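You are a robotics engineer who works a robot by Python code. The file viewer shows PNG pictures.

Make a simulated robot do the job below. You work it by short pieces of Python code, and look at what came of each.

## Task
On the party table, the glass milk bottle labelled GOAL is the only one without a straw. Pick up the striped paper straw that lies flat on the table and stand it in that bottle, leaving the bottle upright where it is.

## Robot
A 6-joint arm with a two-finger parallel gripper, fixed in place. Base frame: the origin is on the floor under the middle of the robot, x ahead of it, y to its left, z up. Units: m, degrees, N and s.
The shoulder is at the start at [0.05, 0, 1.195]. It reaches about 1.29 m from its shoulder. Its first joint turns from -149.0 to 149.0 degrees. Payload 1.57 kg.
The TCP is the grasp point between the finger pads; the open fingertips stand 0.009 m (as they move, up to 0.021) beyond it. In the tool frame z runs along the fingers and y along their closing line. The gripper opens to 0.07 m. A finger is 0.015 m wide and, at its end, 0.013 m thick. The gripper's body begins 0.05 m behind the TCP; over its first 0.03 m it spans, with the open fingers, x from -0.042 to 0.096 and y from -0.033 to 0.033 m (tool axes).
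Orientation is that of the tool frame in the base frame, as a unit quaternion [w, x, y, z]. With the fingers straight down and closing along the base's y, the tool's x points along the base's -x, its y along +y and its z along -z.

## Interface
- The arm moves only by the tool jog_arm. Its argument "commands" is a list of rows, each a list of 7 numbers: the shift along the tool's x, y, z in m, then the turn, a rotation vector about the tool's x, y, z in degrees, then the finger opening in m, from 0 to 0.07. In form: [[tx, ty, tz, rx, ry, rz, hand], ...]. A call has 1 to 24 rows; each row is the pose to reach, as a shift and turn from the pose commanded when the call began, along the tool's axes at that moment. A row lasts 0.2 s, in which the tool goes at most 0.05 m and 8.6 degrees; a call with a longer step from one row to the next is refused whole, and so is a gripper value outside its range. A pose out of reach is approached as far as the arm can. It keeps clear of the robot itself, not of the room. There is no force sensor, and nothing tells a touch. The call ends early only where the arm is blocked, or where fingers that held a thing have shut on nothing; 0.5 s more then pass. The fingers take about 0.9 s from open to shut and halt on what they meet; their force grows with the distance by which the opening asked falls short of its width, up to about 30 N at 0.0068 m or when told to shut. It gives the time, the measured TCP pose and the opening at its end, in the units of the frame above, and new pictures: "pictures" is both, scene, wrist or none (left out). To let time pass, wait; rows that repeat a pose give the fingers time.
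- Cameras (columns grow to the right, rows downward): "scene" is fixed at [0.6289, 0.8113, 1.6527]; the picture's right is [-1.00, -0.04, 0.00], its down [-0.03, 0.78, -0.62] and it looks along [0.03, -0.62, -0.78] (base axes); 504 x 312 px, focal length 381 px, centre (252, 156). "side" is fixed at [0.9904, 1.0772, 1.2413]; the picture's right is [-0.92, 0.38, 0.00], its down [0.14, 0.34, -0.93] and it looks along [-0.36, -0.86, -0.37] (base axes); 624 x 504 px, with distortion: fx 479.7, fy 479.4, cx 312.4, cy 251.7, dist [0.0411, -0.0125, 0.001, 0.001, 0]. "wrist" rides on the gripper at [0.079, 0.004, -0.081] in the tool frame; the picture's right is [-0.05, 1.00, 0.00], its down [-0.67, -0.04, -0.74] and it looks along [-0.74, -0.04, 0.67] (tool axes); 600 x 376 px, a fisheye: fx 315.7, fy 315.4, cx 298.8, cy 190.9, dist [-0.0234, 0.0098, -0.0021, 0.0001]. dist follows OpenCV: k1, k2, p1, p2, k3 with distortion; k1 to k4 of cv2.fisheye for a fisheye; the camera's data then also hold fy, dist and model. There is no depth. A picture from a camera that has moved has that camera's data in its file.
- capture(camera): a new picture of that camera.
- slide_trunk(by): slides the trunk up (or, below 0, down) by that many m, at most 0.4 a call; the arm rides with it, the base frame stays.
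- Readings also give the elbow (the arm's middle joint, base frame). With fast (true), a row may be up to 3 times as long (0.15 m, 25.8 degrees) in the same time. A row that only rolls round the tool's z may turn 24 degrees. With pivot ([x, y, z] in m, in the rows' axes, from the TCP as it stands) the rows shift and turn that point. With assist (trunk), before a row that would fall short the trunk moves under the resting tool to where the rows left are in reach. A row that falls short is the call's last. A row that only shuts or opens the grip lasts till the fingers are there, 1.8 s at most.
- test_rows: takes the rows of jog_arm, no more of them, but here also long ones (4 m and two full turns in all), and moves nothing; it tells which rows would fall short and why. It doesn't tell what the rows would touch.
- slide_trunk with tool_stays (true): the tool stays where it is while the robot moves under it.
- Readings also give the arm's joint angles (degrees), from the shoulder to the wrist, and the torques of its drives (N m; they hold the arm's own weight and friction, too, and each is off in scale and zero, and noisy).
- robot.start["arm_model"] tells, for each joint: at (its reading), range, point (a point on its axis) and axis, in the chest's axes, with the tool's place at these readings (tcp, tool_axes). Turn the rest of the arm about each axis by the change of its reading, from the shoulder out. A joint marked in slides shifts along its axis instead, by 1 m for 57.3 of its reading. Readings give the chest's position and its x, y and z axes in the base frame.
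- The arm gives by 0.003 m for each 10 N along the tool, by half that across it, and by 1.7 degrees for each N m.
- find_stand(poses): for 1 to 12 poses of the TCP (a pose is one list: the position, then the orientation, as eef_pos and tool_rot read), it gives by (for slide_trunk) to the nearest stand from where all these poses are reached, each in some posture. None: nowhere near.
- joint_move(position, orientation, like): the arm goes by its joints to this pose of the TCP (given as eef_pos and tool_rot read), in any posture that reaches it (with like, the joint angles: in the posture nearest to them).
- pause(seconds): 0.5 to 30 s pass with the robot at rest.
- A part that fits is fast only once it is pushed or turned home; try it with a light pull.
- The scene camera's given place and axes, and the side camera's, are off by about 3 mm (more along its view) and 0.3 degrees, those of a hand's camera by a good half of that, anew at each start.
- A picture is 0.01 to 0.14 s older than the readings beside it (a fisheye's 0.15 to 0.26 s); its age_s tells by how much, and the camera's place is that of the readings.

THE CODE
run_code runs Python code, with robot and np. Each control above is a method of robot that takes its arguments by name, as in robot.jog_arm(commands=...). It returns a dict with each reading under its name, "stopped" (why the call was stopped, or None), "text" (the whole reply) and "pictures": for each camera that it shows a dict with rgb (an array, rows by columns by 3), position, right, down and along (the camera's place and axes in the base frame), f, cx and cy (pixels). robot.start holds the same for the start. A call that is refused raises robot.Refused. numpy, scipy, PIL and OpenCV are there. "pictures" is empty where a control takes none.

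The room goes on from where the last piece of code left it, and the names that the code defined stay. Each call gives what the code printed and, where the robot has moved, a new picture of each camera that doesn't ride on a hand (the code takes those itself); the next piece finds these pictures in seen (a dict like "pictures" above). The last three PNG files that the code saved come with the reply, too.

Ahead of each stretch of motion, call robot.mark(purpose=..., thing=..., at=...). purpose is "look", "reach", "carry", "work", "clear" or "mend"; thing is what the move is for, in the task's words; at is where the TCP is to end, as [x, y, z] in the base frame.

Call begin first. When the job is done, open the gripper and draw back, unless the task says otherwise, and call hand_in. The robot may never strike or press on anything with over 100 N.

Request:
begin()

```text
The code runs in /workdir/runs/start0.
clock: 0.0
eef_pos: [0.3739, 0.5622, 1.009]
tool_rot: [0.0, 0.001, 1.0, 0.0]
opening: 0.0695
joint angles: [-60.0, 0.0, 5.0, 4.7, 0.0, -90.0, 60.0]
joint torques: [0.03, 0.08, -0.19, -0.23, 0.01, -0.01, -0.01]
elbow: [0.3251, 0.4768, 1.1957]
trunk travel left (down, up): [-0.69, 0.28]
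chest position: [0.0004, 0.0001, 1.1932]
chest axes: [[1.0, 0.0, 0.0], [0.0, 1.0, -0.0001], [0.0, 0.0001, 1.0]]
at 0 s; pictures: scene, side
```

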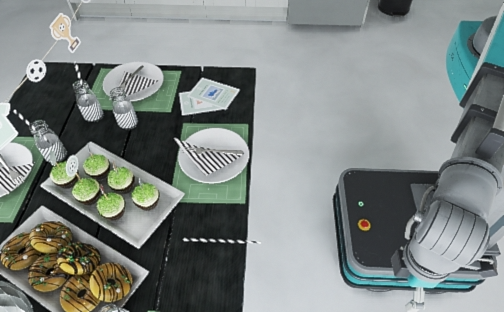

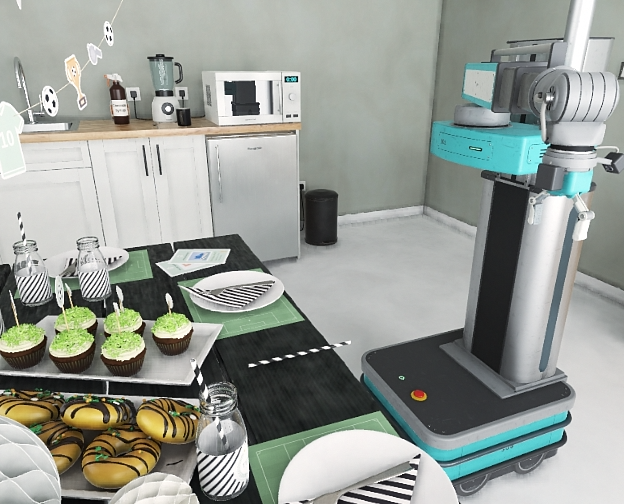

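```python
from PIL import Image
import cv2, json
s=robot.start
for k,v in s.items():
    if k!='pictures': print(k, v)
for k,v in s['pictures'].items():
    print(k,{a:b for a,b in v.items() if a!='rgb'})
def big(p,name,box=None,sc=3):
    im=Image.fromarray(p['rgb'])
    if box: im=im.crop(box)
    im=im.resize((im.width*sc,im.height*sc),Image.BICUBIC); im.save(name)
big(s['pictures']['scene'],'a.png',None,3)
big(s['pictures']['side'],'b.png',(0,180,420,504),4)
```

```text
stopped None
text clock: 0.0
eef_pos: [0.3739, 0.5622, 1.009]
tool_rot: [0.0, 0.001, 1.0, 0.0]
opening: 0.0695
joint angles: [-60.0, 0.0, 5.0, 4.7, 0.0, -90.0, 60.0]
joint torques: [0.03, 0.08, -0.19, -0.23, 0.01, -0.01, -0.01]
elbow: [0.3251, 0.4768, 1.1957]
trunk travel left (down, up): [-0.69, 0.28]
chest position: [0.0004, 0.0001, 1.1932]
chest axes: [[1.0, 0.0, 0.0], [0.0, 1.0, -0.0001], [0.0, 0.0001, 1.0]]
clock 0.0
eef_pos [0.3739, 0.5622, 1.009]
tool_rot [0.0, 0.001, 1.0, 0.0]
opening 0.0695
joint angles [-60.0, 0.0, 5.0, 4.7, 0.0, -90.0, 60.0]
joint torques [0.03, 0.08, -0.19, -0.23, 0.01, -0.01, -0.01]
elbow [0.3251, 0.4768, 1.1957]
trunk travel left (down, up) [-0.69, 0.28]
chest position [0.0004, 0.0001, 1.1932]
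chest axes [[1.0, 0.0, 0.0], [0.0, 1.0, -0.0001], [0.0, 0.0001, 1.0]]
arm_model {'at': [-60.04, 0.0, 4.96, 4.7, 0.0, -90.0, 60.04], 'range': [[-147.0, 147.0], [0.0, 0.0], [0.0, 18.0], [0.0, 18.0], [-164.0, 164.0], [-115.0, 115.0], [-172.0, 172.0]], 'point': [[0.05, -0.0001, -0.1098], [0.05, -0.0001, 0.0002], [0.273, 0.3868, 0.0002], [0.3239, 0.4752, 0.0002], [0.3239, 0.4752, 0.0002], [0.3739, 0.5619, 0.0002], [0.3739, 0.5619, -0.0648]], 'axis': [[0.0, 0.0001, -1.0], [0.0, 0.0, 0.0], [0.4994, 0.8664, 0.0001], [0.4994, 0.8664, 0.0001], [0.4994, 0.8664, 0.0001], [0.8664, -0.4993, 0.0], [0.0001, 0.0, -1.0]], 'slides': [False, False, True, True, False, False, False], 'tcp': [0.3739, 0.5619, -0.1859], 'tool_axes': [[-1.0, 0.0, -0.0001], [0.0, 1.0, 0.0], [0.0001, 0.0, -1.0]]}
scene {'position': array([0.6289, 0.8113, 1.6527]), 'right': array([-0.9991, -0.0428,  0.    ]), 'down': array([-0.0336,  0.7838, -0.6201]), 'along': array([ 0.0265, -0.6196, -0.7845]), 'f': 381.3, 'cx': 252.0, 'cy': 156.0, 'age_s': 0.016}
wrist {'position': array([0.2951, 0.5658, 1.0889]), 'right': array([0.0536, 0.9986, 0.0015]), 'down': array([ 0.6665, -0.037 ,  0.7446]), 'along': array([ 0.7436, -0.0389, -0.6675]), 'f': 315.7, 'cx': 298.8, 'cy': 190.9, 'fy': 315.4, 'dist': array([-0.0234,  0.0098, -0.0021,  0.0001]), 'model': 'fisheye', 'age_s': 0.236}
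side {'position': array([0.9904, 1.0772, 1.2413]), 'right': array([-0.9232,  0.3844,  0.    ]), 'down': array([ 0.1404,  0.3372, -0.9309]), 'along': array([-0.3578, -0.8594, -0.3653]), 'f': 479.7, 'cx': 312.4, 'cy': 251.7, 'fy': 479.4, 'dist': array([ 0.0411, -0.0125,  0.001 ,  0.001 ,  0.    ]), 'model': 'radial', 'age_s': 0.033}
at 0 s; pictures: a.png, b.png
```

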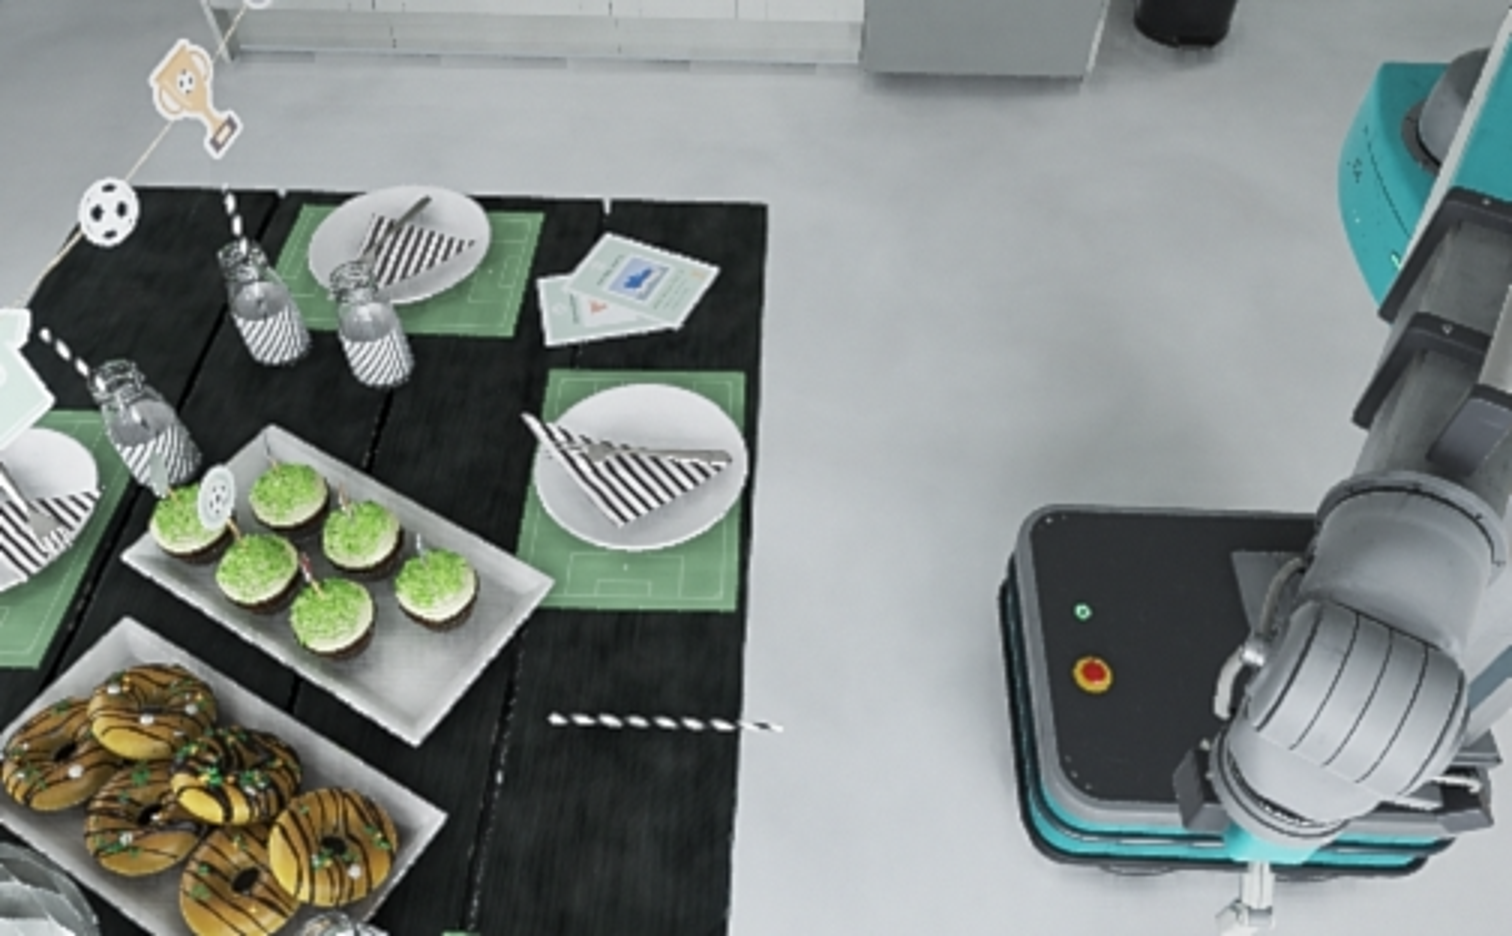

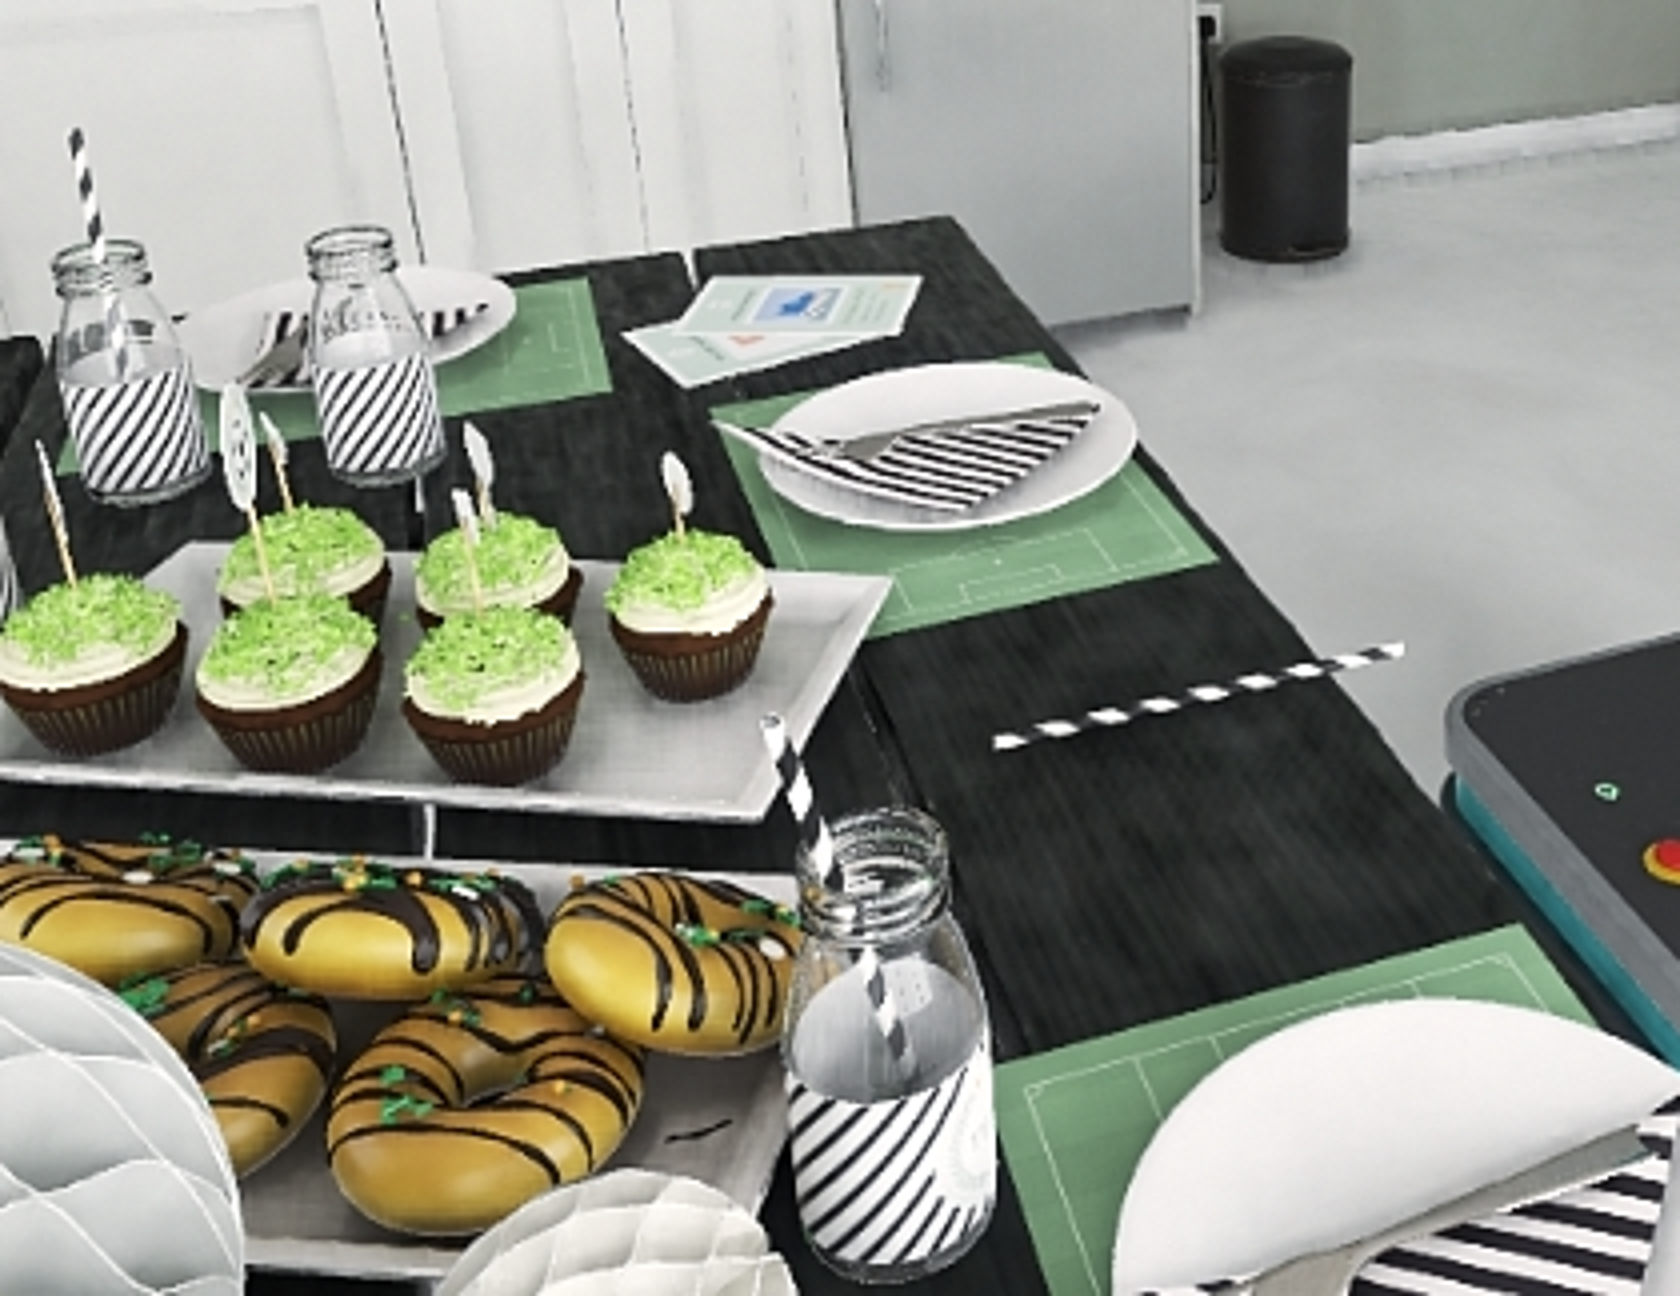

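```python
P=s['pictures']
big(P['wrist'],'a.png',None,3)
def grid(p,name,box,sc):
    im=Image.fromarray(p['rgb']).crop(box)
    im=im.resize((im.width*sc,im.height*sc),Image.BICUBIC)
    a=np.array(im)
    for x in range((box[0]+9)//10*10,box[2],10):
        X=int((x-box[0]+0.5)*sc); cv2.line(a,(X,0),(X,12),(255,0,0),1); cv2.putText(a,str(x),(X-12,26),0,0.45,(255,0,0),1)
    for y in range((box[1]+9)//10*10,box[3],10):
        Y=int((y-box[1]+0.5)*sc); cv2.line(a,(0,Y),(12,Y),(255,0,0),1); cv2.putText(a,str(y),(14,Y+4),0,0.45,(255,0,0),1)
    if name: Image.fromarray(a).save(name)
    return a
a=grid(P['scene'],None,(60,55,160,140),8); b=grid(P['side'],None,(10,220,120,305),8)
Image.fromarray(np.hstack([a,b])).save('b.png')
a=grid(P['scene'],None,(170,220,280,260),12); b=grid(P['side'],None,(245,330,355,380),12)
Image.fromarray(np.vstack([a,b])).save('c.png')
```

```text
at 0 s; pictures: a.png, b.png, c.png
```

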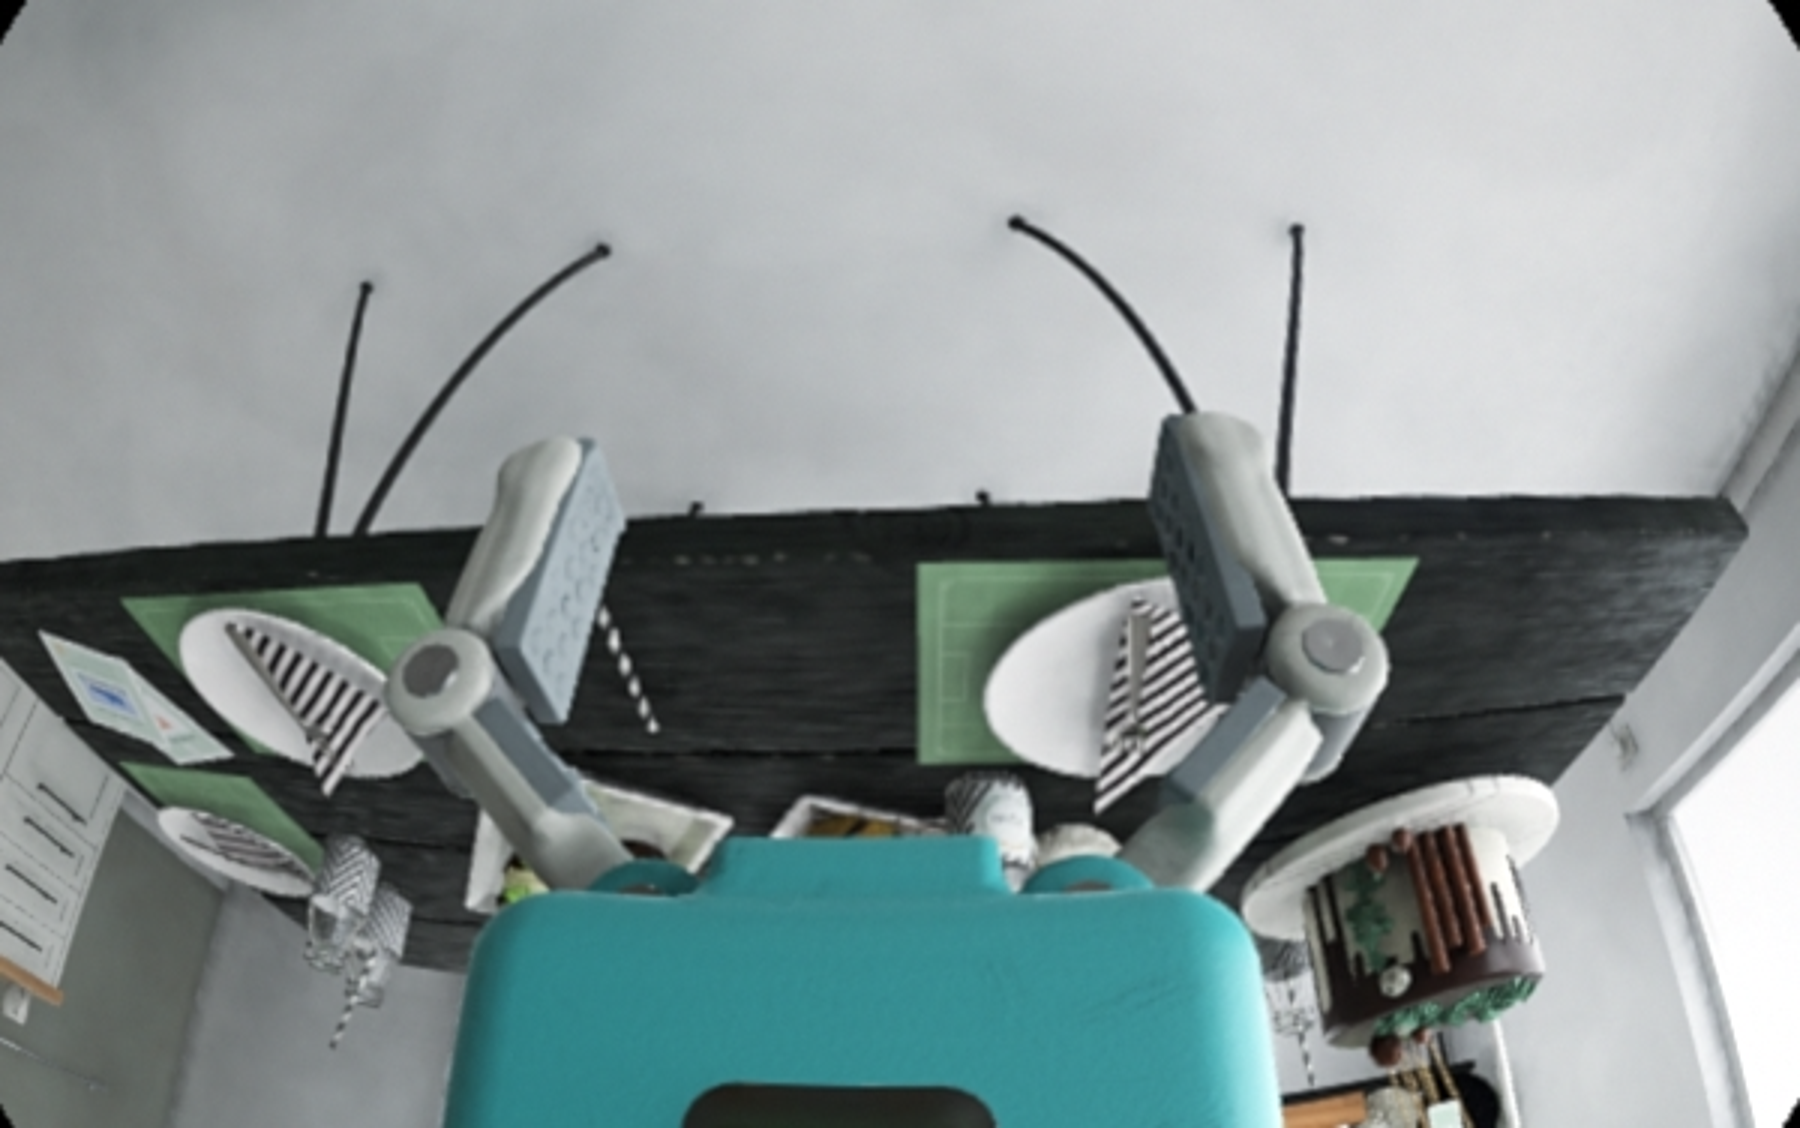

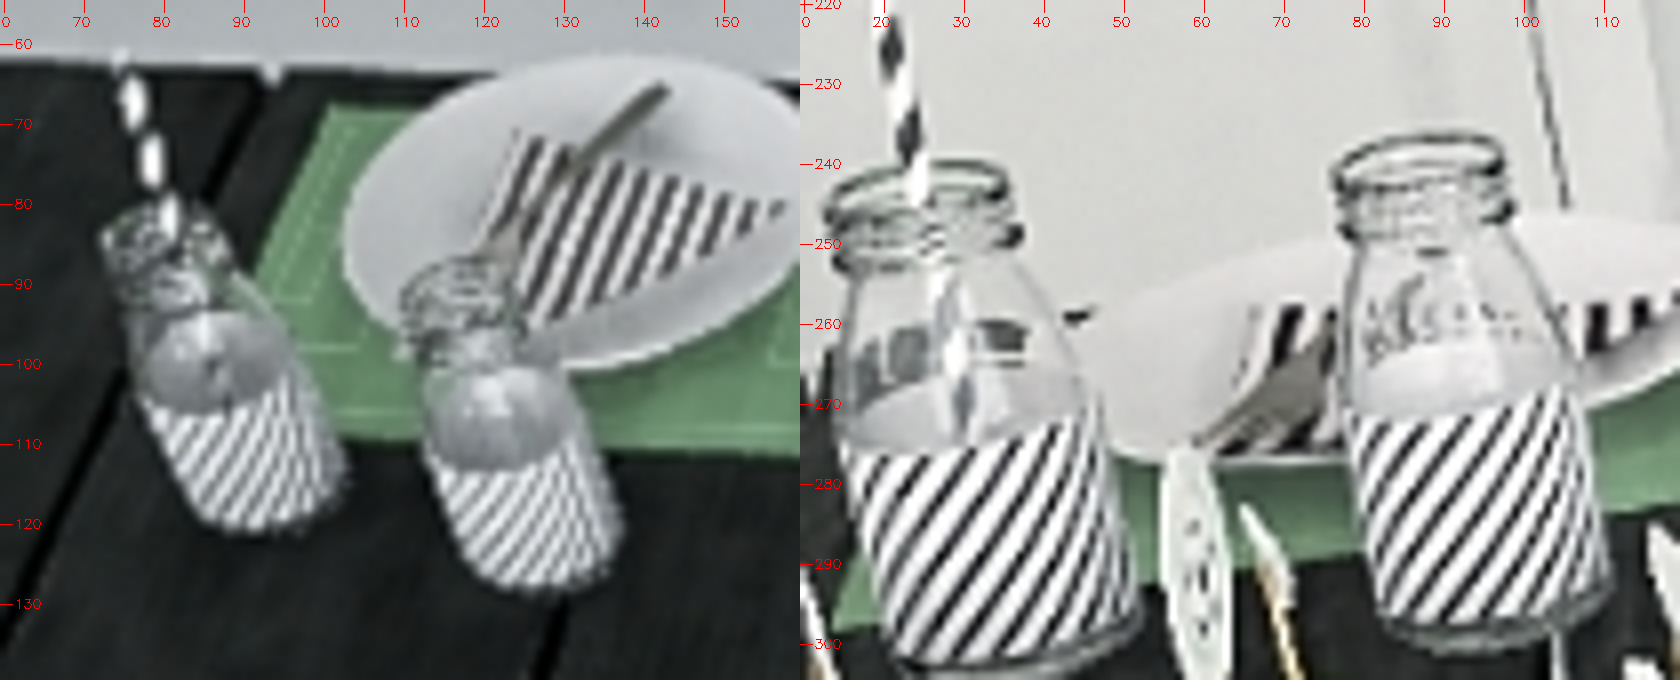

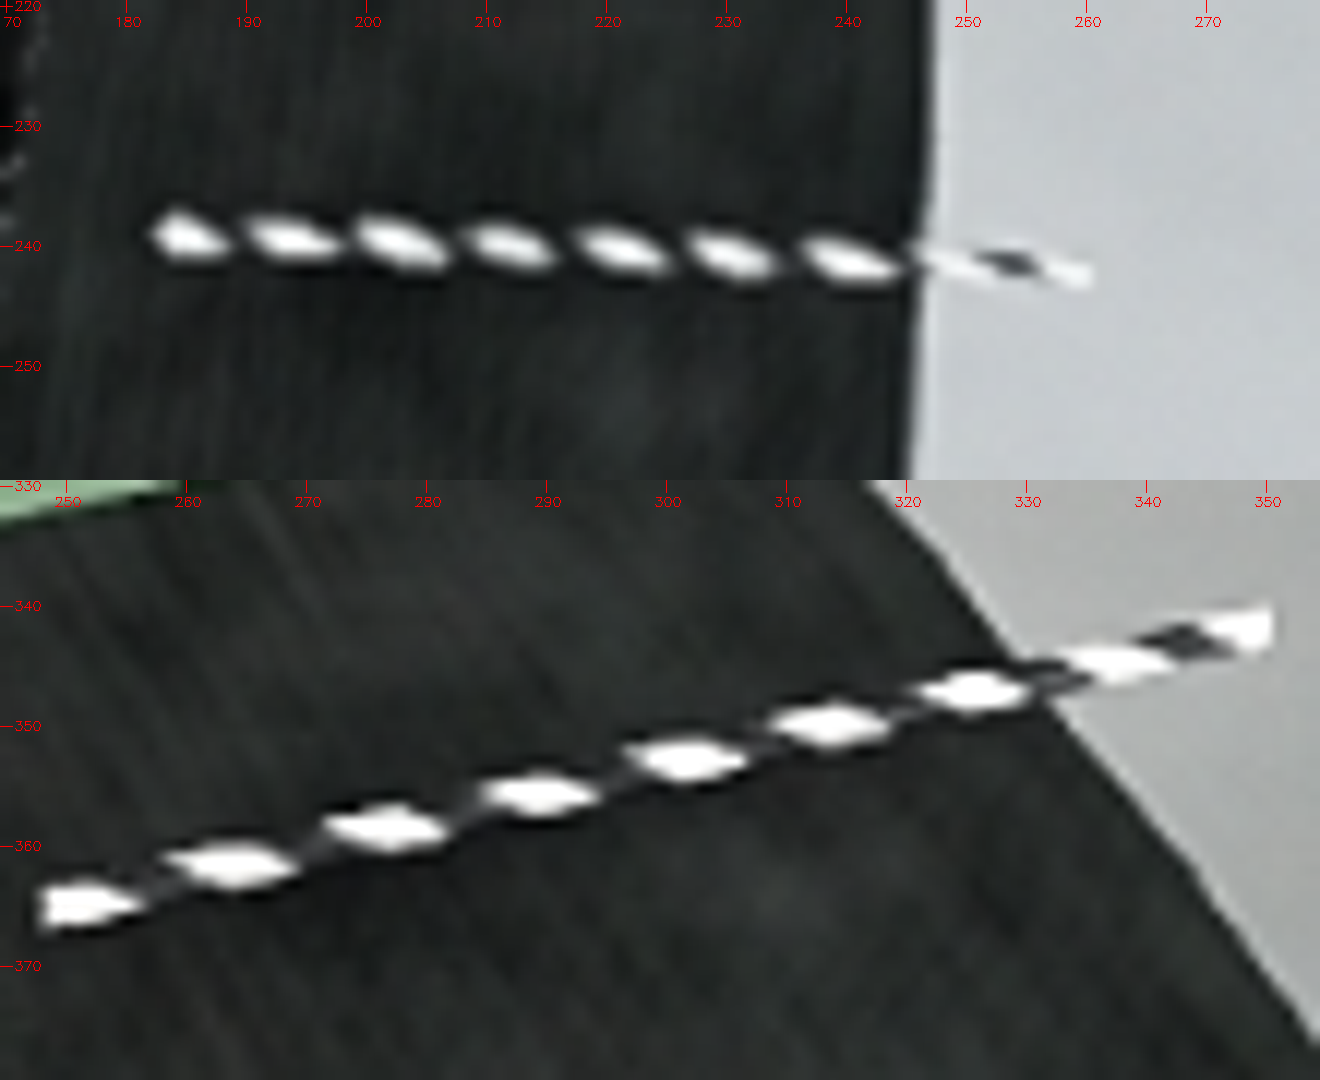

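```python
from scipy.spatial.transform import Rotation as Rot, Slerp
np.set_printoptions(precision=4,suppress=True,linewidth=150)
def Km(p): return np.array([[p['f'],0,p['cx']],[0,p.get('fy',p['f']),p['cy']],[0,0,1.]])
def Rm(p): return np.array([p['right'],p['down'],p['along']]).T
def ray(p,uv):
    a=np.array([[uv]],float)
    m=p.get('model')
    if m=='fisheye':
        x=(uv[0]-p['cx'])/p['f']; y=(uv[1]-p['cy'])/p['fy']; td=np.hypot(x,y); t=td; k=p['dist']
        for i in range(20): t=td/(1+k[0]*t**2+k[1]*t**4+k[2]*t**6+k[3]*t**8)
        d=np.array([x/td*np.sin(t),y/td*np.sin(t),np.cos(t)])
    else:
        n=cv2.undistortPoints(a,Km(p),np.array(p['dist']) if m else None)[0,0]; d=np.array([n[0],n[1],1])
    d=Rm(p)@d
    return np.array(p['position']),d/np.linalg.norm(d)
def proj(p,X):
    c=Rm(p).T@(np.array(X)-p['position']); m=p.get('model')
    if m=='fisheye':
        r=np.hypot(c[0],c[1]); t=np.arctan2(r,c[2]); k=p['dist']; td=t*(1+k[0]*t**2+k[1]*t**4+k[2]*t**6+k[3]*t**8)
        return np.array([p['cx']+p['f']*td*c[0]/r,p['cy']+p['fy']*td*c[1]/r])
    return cv2.projectPoints(c.reshape(1,1,3),np.zeros(3),np.zeros(3),Km(p),np.array(p['dist']) if m else None)[0][0,0]
def tri(obs):
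    A=np.zeros((3,3));b=np.zeros(3)
    for p,uv in obs:
        o,d=ray(p,uv);M=np.eye(3)-np.outer(d,d);A+=M;b+=M@o
    X=np.linalg.solve(A,b)
    return X,[np.round(proj(p,X)-uv,1) for p,uv in obs]
def onz(p,uv,z):
    o,d=ray(p,uv);return o+d*(z-o[2])/d[2]
sc,sd,w0=P['scene'],P['side'],P['wrist']
print('far end',tri([(sc,(182.3,239)),(sd,(248,365.2))]))
print('far end3',tri([(sc,(182.3,239)),(sd,(248,365.2)),(w0,(218.3,243.3))]))
print('near end',tri([(sc,(260.5,242.2)),(sd,(350.4,341.5))]))
print('mouth',tri([(sc,(117,91)),(sd,(86.6,239.5))]))
print('mouth2',tri([(sc,(79.5,84)),(sd,(24.3,242.8))]))
print('straw2 top',tri([(sc,(74.5,61.5)),(sd,(18.7,211.8))]))
print('table corner',tri([(sc,(255.5,68)),(sd,(237.3,233.6))]))
print('mat corner',tri([(sc,(245,203)),(sd,(304,319.3)),(w0,(139.3,194))]))
print('mat corner',tri([(sc,(182.5,122.7)),(sd,(177,281.3))]))
print('mat corner',tri([(sc,(171,111.7)),(sd,(152.5,277))]))
print('ball',tri([(sc,(36,70)),(sd,(49,100))]))
print('cup',tri([(sc,(62,27)),(sd,(73,71))]))
print('cup bottom',tri([(sc,(75,48)),(sd,(83,106))]))
```

```text
far end (array([0.8242, 0.3814, 0.7534]), [array([0.7, 0.6]), array([-1.2, -0.5])])
far end3 (array([0.8239, 0.3759, 0.7497]), [array([ 1.4, -0.7]), array([-1.8, -0.5]), array([ 1.7, -0.3])])
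near end (array([0.6244, 0.3807, 0.7522]), [array([0.5, 0.4]), array([-0.8, -0.3])])
mouth (array([ 1.0652, -0.0248,  0.8828]), [array([0.4, 0.2]), array([-0.6, -0.3])])
mouth2 (array([ 1.1851, -0.0489,  0.8843]), [array([0.5, 0.3]), array([-0.8, -0.4])])
straw2 top (array([ 1.1871, -0.0774,  0.9452]), [array([0.7, 0.4]), array([-1. , -0.5])])
table corner (array([ 0.6637, -0.3183,  0.7475]), [array([0.2, 0.1]), array([-0.2, -0.1])])
mat corner (array([0.6699, 0.259 , 0.7455]), [array([ 0.7, -0.6]), array([-0.6, -0. ]), array([ 1.2, -0.1])])
mat corner (array([ 0.8882, -0.0279,  0.7497]), [array([0.6, 0.4]), array([-0.9, -0.4])])
mat corner (array([ 0.9379, -0.0816,  0.7461]), [array([-0. , -0.1]), array([0.1, 0.1])])
ball (array([1.0599, 0.2567, 1.1896]), [array([ 0.1, -0. ]), array([-0.1, -0. ])])
cup (array([1.0254, 0.1721, 1.2272]), [array([ 0., -0.]), array([-0.1,  0. ])])
cup bottom (array([1.0207, 0.1661, 1.1741]), [array([0.4, 0.2]), array([-0.5, -0.3])])
at 0 s; pictures: none, as the robot has not moved
```

```python
a=grid(sc,None,(0,0,110,160),6); b=grid(sd,None,(0,0,140,192),5)
Image.fromarray(np.hstack([a,b])).save('a.png')
grid(sd,'b.png',(420,30,624,260),5)
grid(w0,'c.png',(80,260,160,360),9)
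for uv in [(247,222),(246.3,235),(245.5,250),(245,258)]: print(onz(sc,uv,0.748))
for uv in [(317,330),(328,343),(333.5,350),(350,370.5)]: print(onz(sd,uv,0.748))
```

```text
[0.6632 0.321  0.748 ]
[0.6631 0.3589 0.748 ]
[0.6629 0.4005 0.748 ]
[0.663  0.4218 0.748 ]
[0.6625 0.3133 0.748 ]
[0.6619 0.365  0.748 ]
[0.6623 0.3905 0.748 ]
[0.6628 0.4588 0.748 ]
at 0 s; pictures: a.png, b.png, c.png
```

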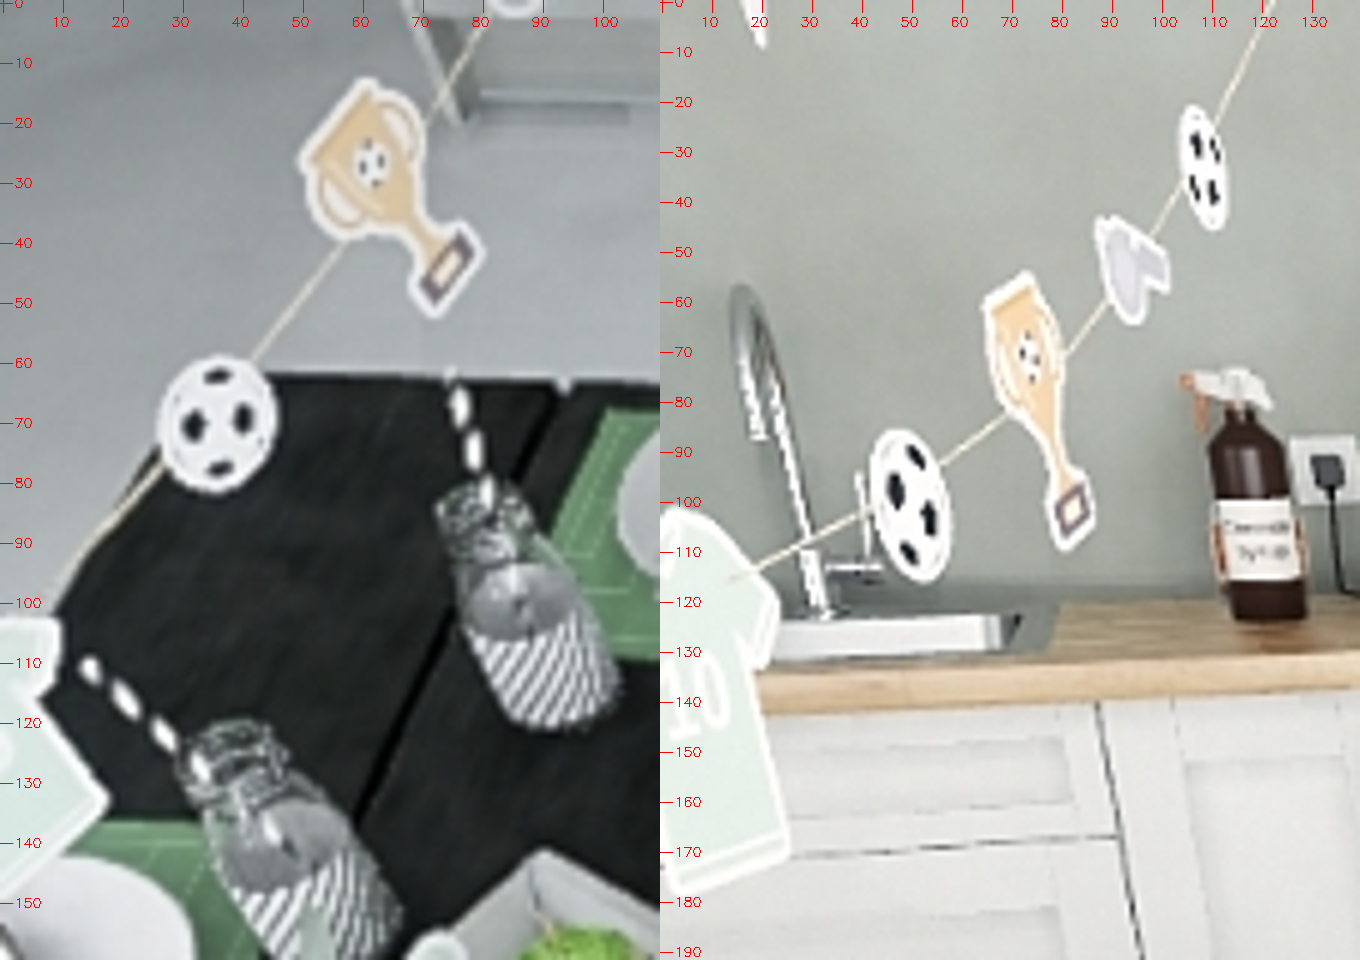

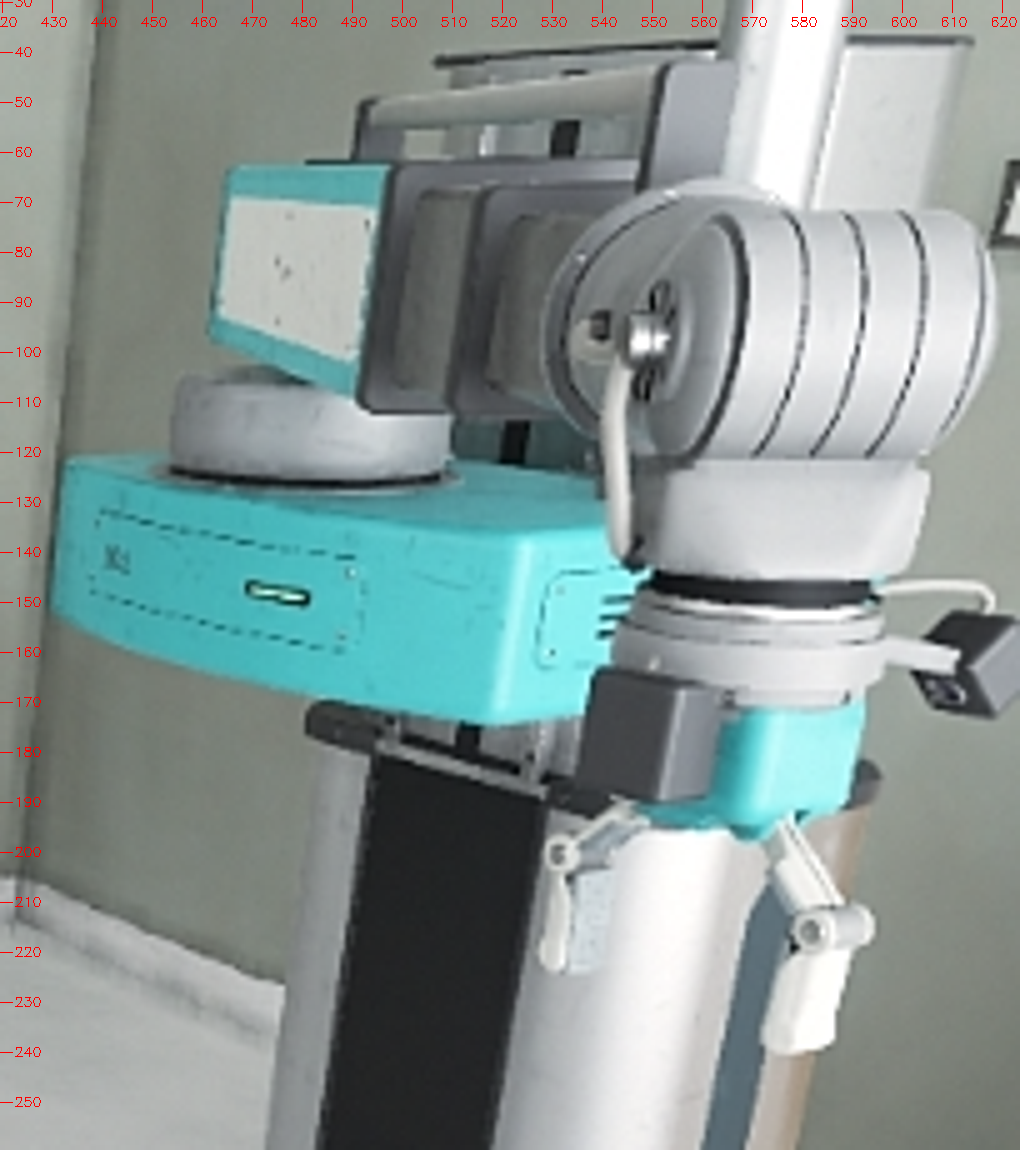

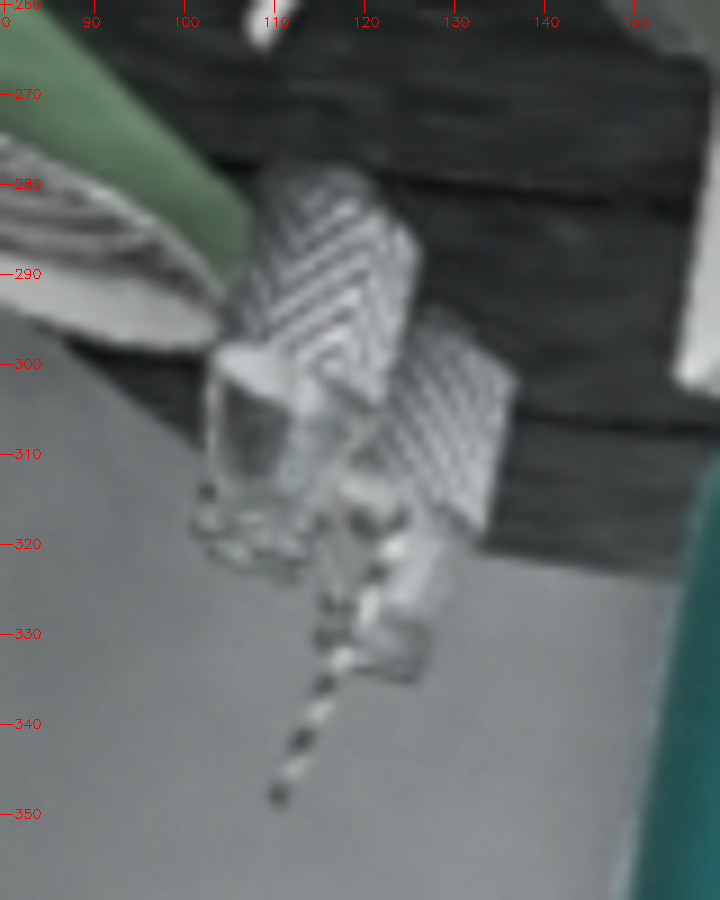

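```python
A=tri([(sc,(35.8,70.2)),(sd,(49.5,100.7))])[0];B=tri([(sc,(61.5,26.5)),(sd,(73.5,70.5))])[0]
C=tri([(sc,(86,2.5)),(sd,(94.5,64.5))]);print(A,B,C)
n=np.cross(B-A,[0,0,1]);n/=np.linalg.norm(n)
for uv in [(5,178),(25,170),(14,115),(60,90),(84,65),(94,64),(101,41),(110,45),(113,20),(122,0)]:
    o,d=ray(sd,uv);print(uv,o+d*((A-o)@n)/(d@n))
def q2R(q): return Rot.from_quat([q[1],q[2],q[3],q[0]])
def R2q(R): x,y,z,w=R.as_quat(); return [w,x,y,z]
am=s['arm_model']
def ik(p,R):
    M=R.as_matrix(); z=M[:,2]; w=np.array(p)-0.1861*z
    yaw=np.arctan2(w[1],w[0]-0.05); r=np.hypot(w[1],w[0]-0.05)
    a=np.array([np.cos(yaw),np.sin(yaw),0]); l=np.array([-np.sin(yaw),np.cos(yaw),0])
    j6=-np.arccos(z@a); j5=np.arctan2(z@l,-z[2])
    Rr=Rot.from_rotvec(a*j5)*Rot.from_rotvec(-l*j6)
    x0=Rr.apply([0,0,-1.]); y0=np.cross(z,x0)
    j7=np.arctan2(M[:,0]@y0,M[:,0]@x0)
    return np.array([-np.degrees(yaw),r,w[2],np.degrees(j5),np.degrees(j6),np.degrees(j7)]),w
R0=q2R(s['tool_rot']);p0=np.array(s['eef_pos'])
print(ik(p0,R0))
Rdown=q2R([0,0,1,0])
Rg=Rot.from_euler('y',-45,degrees=True)*Rdown
print(Rg.as_matrix()); pg=np.array([0.634,0.378,0.76]); print(ik(pg,Rg))
for az in [180,150,120,90,-90,-120,-150]:
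    Rp=Rot.from_euler('z',az,degrees=True)*Rot.from_euler('y',90,degrees=True)*Rg
    print(az,Rp.as_matrix()[:,2],*ik([1.065,-0.025,1.08],Rp))
def rows_from(pc,Rc,poses):
    return [[*Rc.inv().apply(np.array(p)-pc),*np.degrees((Rc.inv()*R).as_rotvec()),h] for p,R,h in poses]
print(robot.test_rows(commands=rows_from(p0,R0,[(pg,Rg,0.04)]))['text'])
print(robot.find_stand(poses=[[*pg,*R2q(Rg)]]))
```

```text
[1.0598 0.257  1.189 ] [1.025  0.1729 1.2284] (array([0.9944, 0.1031, 1.238 ]), [array([1. , 0.6]), array([-1.1, -0.8])])
(5, 178) [1.1132 0.3859 1.1073]
(25, 170) [1.0962 0.3449 1.108 ]
(14, 115) [1.0949 0.3419 1.1776]
(60, 90) [1.0456 0.2225 1.2014]
(84, 65) [1.0088 0.1338 1.2359]
(94, 64) [0.9936 0.0969 1.2375]
(101, 41) [0.976  0.0545 1.2756]
(110, 45) [0.9611 0.0183 1.2703]
(113, 20) [ 0.9483 -0.0125  1.3147]
(122, 0) [ 0.9239 -0.0715  1.3551]
(array([-60.0525,   0.6488,   1.1951,   0.    , -90.    ,  60.1671]), array([0.3739, 0.5622, 1.1951]))
[[-0.7071  0.      0.7071]
 [ 0.      1.      0.    ]
 [-0.7071  0.     -0.7071]]
(array([-39.8798,   0.5895,   0.8916, -32.6671, -57.1373,  49.7589]), array([0.5024, 0.378 , 0.8916]))
180 [ 0.7071 -0.     -0.7071] [  1.621    0.8838   1.2116   1.6204 -45.0229 177.7082] [ 0.9334 -0.025   1.2116]
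150 [ 0.6124 -0.3536 -0.7071] [  -2.5924    0.902     1.2116  -28.3095  -53.4336 -137.8813] [0.951  0.0408 1.2116]
120 [ 0.3536 -0.6124 -0.7071] [  -5.3543    0.9534    1.2116  -42.2678  -72.8504 -107.9742] [0.9992 0.089  1.2116]
90 [-0.     -0.7071 -0.7071] [ -5.9951   1.0206   1.2116 -44.8429 -94.2353 -85.7531] [1.065  0.1066 1.2116]
-90 [-0.      0.7071 -0.7071] [  8.7704   1.027    1.2116  44.6631 -96.1894  83.7741] [ 1.065  -0.1566  1.2116]
-120 [ 0.3536  0.6124 -0.7071] [  8.3289   0.9593   1.2116  42.9019 -74.8635 105.6943] [ 0.9992 -0.139   1.2116]
-150 [ 0.6124  0.3536 -0.7071] [  5.7542   0.9056   1.2116  30.2981 -54.9816 134.4821] [ 0.951  -0.0908  1.2116]
would fall short: row 1 (row 1: the arm can't take that pose from this posture; short by 0.403 m and 45.0 degrees; no clear posture reaches the last pose from here; with assist the robot looks for a place from which the rows are in reach)
{'stopped': None, 'text': 'by: None', 'by': None, 'pictures': {}}
at 0 s; pictures: scene, side
```

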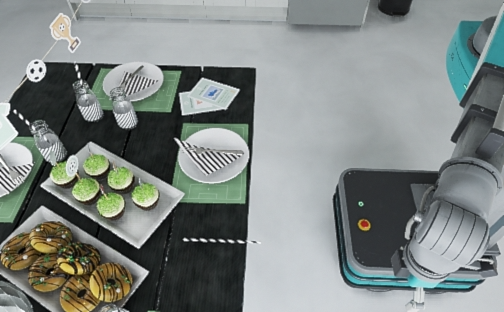

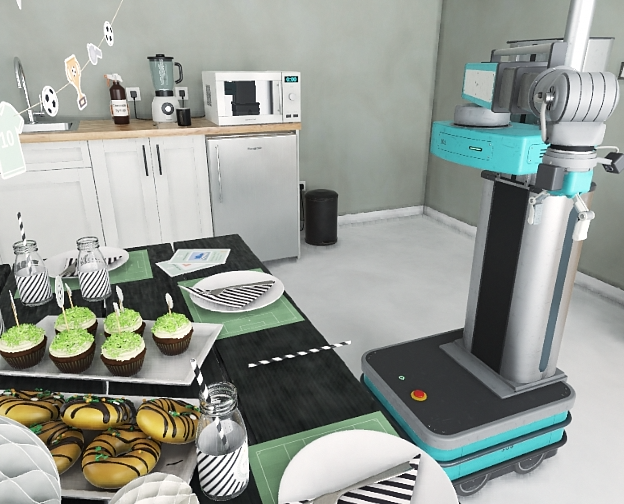

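```python
def T(poses): return robot.test_rows(commands=rows_from(p0,R0,poses))['text']
for dz in [-0.01,-0.03,-0.05,-0.08,-0.12,-0.2,0.03,0.05,0.08,0.12]:
    print(dz,T([(p0+[0,0,dz],R0,0.06)]))
print('same wrist height',T([(pg+[0,0,1.1951-0.8916],Rg,0.04)]))
for dz in [0,0.02,0.05,0.1,0.2,0.3035]:
    print(dz,robot.find_stand(poses=[[*(pg+[0,0,dz]),*R2q(Rg)]])['text'],robot.find_stand(poses=[[*(pg+[0,0,dz]),*R2q(Rdown)]])['text'])
```

```text
-0.01 would fall short: row 1 (row 1: the arm can't take that pose from this posture; short by 0.01 m and 0.0 degrees; no clear posture reaches the last pose from here; with assist the robot looks for a place from which the rows are in reach)
-0.03 would fall short: row 1 (row 1: the arm can't take that pose from this posture; short by 0.03 m and 0.0 degrees; no clear posture reaches the last pose from here; with assist the robot looks for a place from which the rows are in reach)
-0.05 would fall short: row 1 (row 1: the arm can't take that pose from this posture; short by 0.049 m and 0.0 degrees; the last pose is in reach with the trunk moved by -0.05 m; with assist the robot looks for a place from which the rows are in reach)
-0.08 would fall short: row 1 (row 1: the arm can't take that pose from this posture; short by 0.079 m and 0.0 degrees; no clear posture reaches the last pose from here; with assist the robot looks for a place from which the rows are in reach)
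-0.12 would fall short: row 1 (row 1: the arm can't take that pose from this posture; short by 0.119 m and 0.0 degrees; no clear posture reaches the last pose from here; with assist the robot looks for a place from which the rows are in reach)
-0.2 would fall short: row 1 (row 1: the arm can't take that pose from this posture; short by 0.199 m and 0.0 degrees; the last pose is in reach with the trunk moved by -0.2 m; with assist the robot looks for a place from which the rows are in reach)
0.03 would fall short: row 1 (row 1: the arm can't take that pose from this posture; short by 0.03 m and 0.0 degrees; no clear posture reaches the last pose from here; with assist the robot looks for a place from which the rows are in reach)
0.05 would fall short: row 1 (row 1: the arm can't take that pose from this posture; short by 0.051 m and 0.0 degrees; the last pose is in reach with the trunk moved by 0.05 m; with assist the robot looks for a place from which the rows are in reach)
0.08 would fall short: row 1 (row 1: the arm can't take that pose from this posture; short by 0.081 m and 0.0 degrees; no clear posture reaches the last pose from here; with assist the robot looks for a place from which the rows are in reach)
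0.12 would fall short: row 1 (row 1: the arm can't take that pose from this posture; short by 0.121 m and 0.0 degrees; no clear posture reaches the last pose from here; with assist the robot looks for a place from which the rows are in reach)
same wrist height would fall short: row 1 (row 1: the arm can't take that pose from this posture; short by 0.312 m and 44.0 degrees; another posture of the arm reaches the last pose; with assist the robot looks for a place from which the rows are in reach)
0 by: None by: None
0.02 by: None by: None
0.05 by: None by: -0.2
0.1 by: None by: None
0.2 by: None by: None
0.3035 by: 0.0 by: None
at 0 s; pictures: scene, side
```

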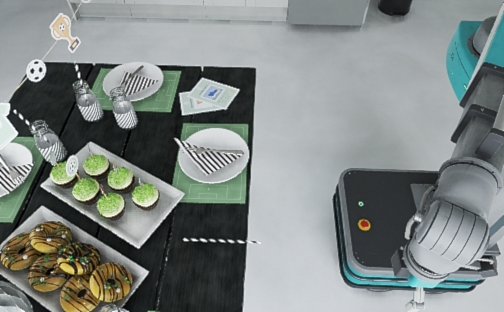

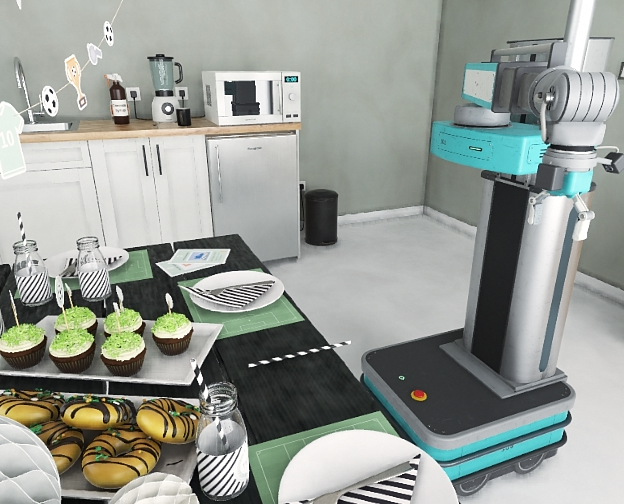

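```python
L=0.1861
def fk(j):
    yaw=-np.radians(j[0]);r=j[1];j5,j6,j7=np.radians(j[3:6])
    a=np.array([np.cos(yaw),np.sin(yaw),0]); l=np.array([-np.sin(yaw),np.cos(yaw),0])
    Rr=Rot.from_rotvec(a*j5)*Rot.from_rotvec(-l*j6)
    z=Rr.apply(a);x0=Rr.apply([0,0,-1.]);y0=np.cross(z,x0)
    x=x0*np.cos(j7)+y0*np.sin(j7)
    w=np.array([0.05,0,j[2]])+r*a
    return w+L*z,Rot.from_matrix(np.array([x,np.cross(z,x),z]).T)
print(fk(ik(pg,Rg)[0])[0])
def ease(n):
    t=np.arange(1,n+1)/n; return 0.5*t+0.5*(3*t**2-2*t**3)
def level(xy,R,wz): return np.array([xy[0],xy[1],wz+L*R.as_matrix()[2,2]])
def path(pa,Ra,xyb,Rb,n,ha,hb,ctrl=None):
    wz=pa[2]-L*Ra.as_matrix()[2,2]; sl=Slerp([0,1],Rot.concatenate([Ra,Rb])); out=[]
    a=np.array(pa[:2]);b=np.array(xyb[:2]);c=(a+b)/2 if ctrl is None else np.array(ctrl)
    for u in ease(n):
        R=sl(min(u,1)); out.append((level((1-u)**2*a+2*u*(1-u)*c+u*u*b,R,wz),R,ha+(hb-ha)*u))
    return out
th=35
Rg=Rot.from_euler('y',-th,degrees=True)*Rdown
cross=np.array([0.641,0.378,0.7515]); pg=cross-0.008*Rg.as_matrix()[:,2]
print(pg,ik(pg,Rg))
pp=path(p0,R0,pg+[-0.05,0,0],Rg,9,0.0695,0.036,ctrl=[0.47,0.39])
print(T(pp))
jg=ik(pp[-1][0],Rg)[0]
Rp=Rot.from_euler('z',-145,degrees=True)*Rot.from_euler('y',90,degrees=True)*Rg
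jp=ik([1.065,-0.025,1.085],Rp)[0];print(jg,jp);jp[2]=jg[2]
cc=[(*fk(jg+(jp-jg)*u),0.036) for u in np.arange(1,16)/15]
print(T(pp+cc))
# pad geometry in the tool frame
for uv,y in [((197.5,146.5),-0.0348),((208.5,174),-0.0348),((171,216),-0.0348),((188,240),-0.0348),((388,139),0.0348),((383,167),0.0348),((411,209),0.0348),((403,233),0.0348)]:
    o,d=ray(w0,uv);o=R0.inv().apply(o-p0);d=R0.inv().apply(d);print(uv,o+d*(y-o[1])/d[1])
```

```text
[0.634 0.378 0.76 ]
[0.6364 0.378  0.7581] (array([-38.2397,   0.6107,   0.9105, -23.4317, -63.224 ,  43.8911]), array([0.5297, 0.378 , 0.9105]))
every row is in reach
[-41.3396   0.5723   1.1951 -24.8206 -64.4915  47.0427] [  7.1993   0.8972   1.1917  43.8101 -52.6388 122.3167]
every row is in reach
(197.5, 146.5) [ 0.0134 -0.0348  0.001 ]
(208.5, 174) [-0.0013 -0.0348  0.0023]
(171, 216) [ 0.0157 -0.0348 -0.0308]
(188, 240) [ 0.0016 -0.0348 -0.0294]
(388, 139) [0.0017 0.0348 0.0151]
(383, 167) [-0.0137  0.0348  0.0151]
(411, 209) [ 0.0031  0.0348 -0.0213]
(403, 233) [-0.0097  0.0348 -0.0216]
at 0 s; pictures: scene, side
```

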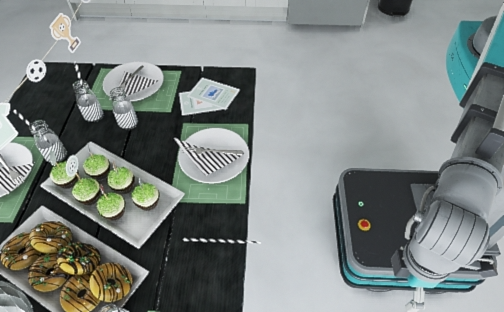

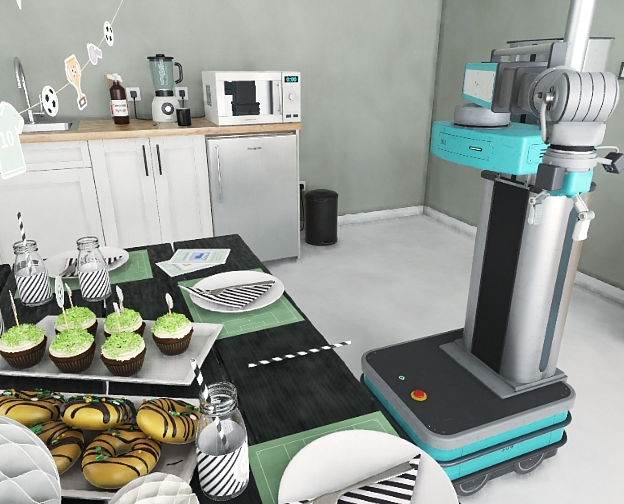

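```python
def state(r): return np.array(r['eef_pos']),q2R(r['tool_rot'])
def chk(rows):
    a=np.vstack([np.zeros(7),rows]);dp=np.linalg.norm(np.diff(a[:,:3],axis=0),axis=1)
    Rs=Rot.from_rotvec(np.radians(a[:,3:6]));dr=np.degrees((Rs[:-1].inv()*Rs[1:]).magnitude())
    return dp.max(),dr.max()
robot.mark(purpose='reach',thing='striped paper straw',at=[float(v) for v in pg])
r=robot.slide_trunk(by=-0.2846);print(r['text'])
p,R=state(r)
pp=path(p,R,pg+[-0.045,0,0],Rg,10,0.0695,0.034,ctrl=[0.47,0.39])
rows=rows_from(p,R,pp);print(chk(rows));t=robot.test_rows(commands=rows)['text'];print(t)
if r['stopped'] is None and t.startswith('every'):
    r=robot.jog_arm(commands=rows);print(r['text']);pc,Rc=pp[-1][:2];print(pc)
    w1=robot.capture(camera='wrist')['pictures']['wrist'];big(w1,'a.png',None,3)
```

```text
clock: 3.6
eef_pos: [0.374, 0.5619, 0.723]
tool_rot: [0.0, 0.001, 1.0, 0.0]
opening: 0.0695
joint angles: [-60.1, 0.0, 5.0, 4.7, 0.0, -90.0, 60.1]
joint torques: [-0.14, 0.07, 0.15, 0.23, 0.01, -0.01, 0.01]
elbow: [0.3239, 0.4761, 0.9096]
trunk travel left (down, up): [-0.405, 0.565]
chest position: [0.0, -0.0004, 0.909]
chest axes: [[1.0, 0.0, 0.0], [0.0, 1.0, -0.0001], [0.0, 0.0001, 1.0]]
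(np.float64(0.037789045397821415), np.float64(4.340022533082009))
every row is in reach
clock: 6.0
eef_pos: [0.5924, 0.38, 0.7569]
tool_rot: [0.301, -0.003, 0.954, 0.001]
opening: 0.0333
joint angles: [-41.0, 0.0, 2.9, 2.7, -24.5, -64.3, 46.5]
joint torques: [-0.13, 0.08, -0.27, -0.29, -0.56, 0.6, 0.05]
elbow: [0.4095, 0.3147, 0.9112]
joints allow a turn about the tool's z of: [120.0, -210.0]
trunk travel left (down, up): [-0.405, 0.565]
chest position: [0.0, -0.0004, 0.9092]
chest axes: [[1.0, 0.0, 0.0], [0.0, 1.0, -0.0001], [0.0, 0.0001, 1.0]]
[0.5914 0.378  0.7567]
at 6 s; pictures: scene, side, a.png
```

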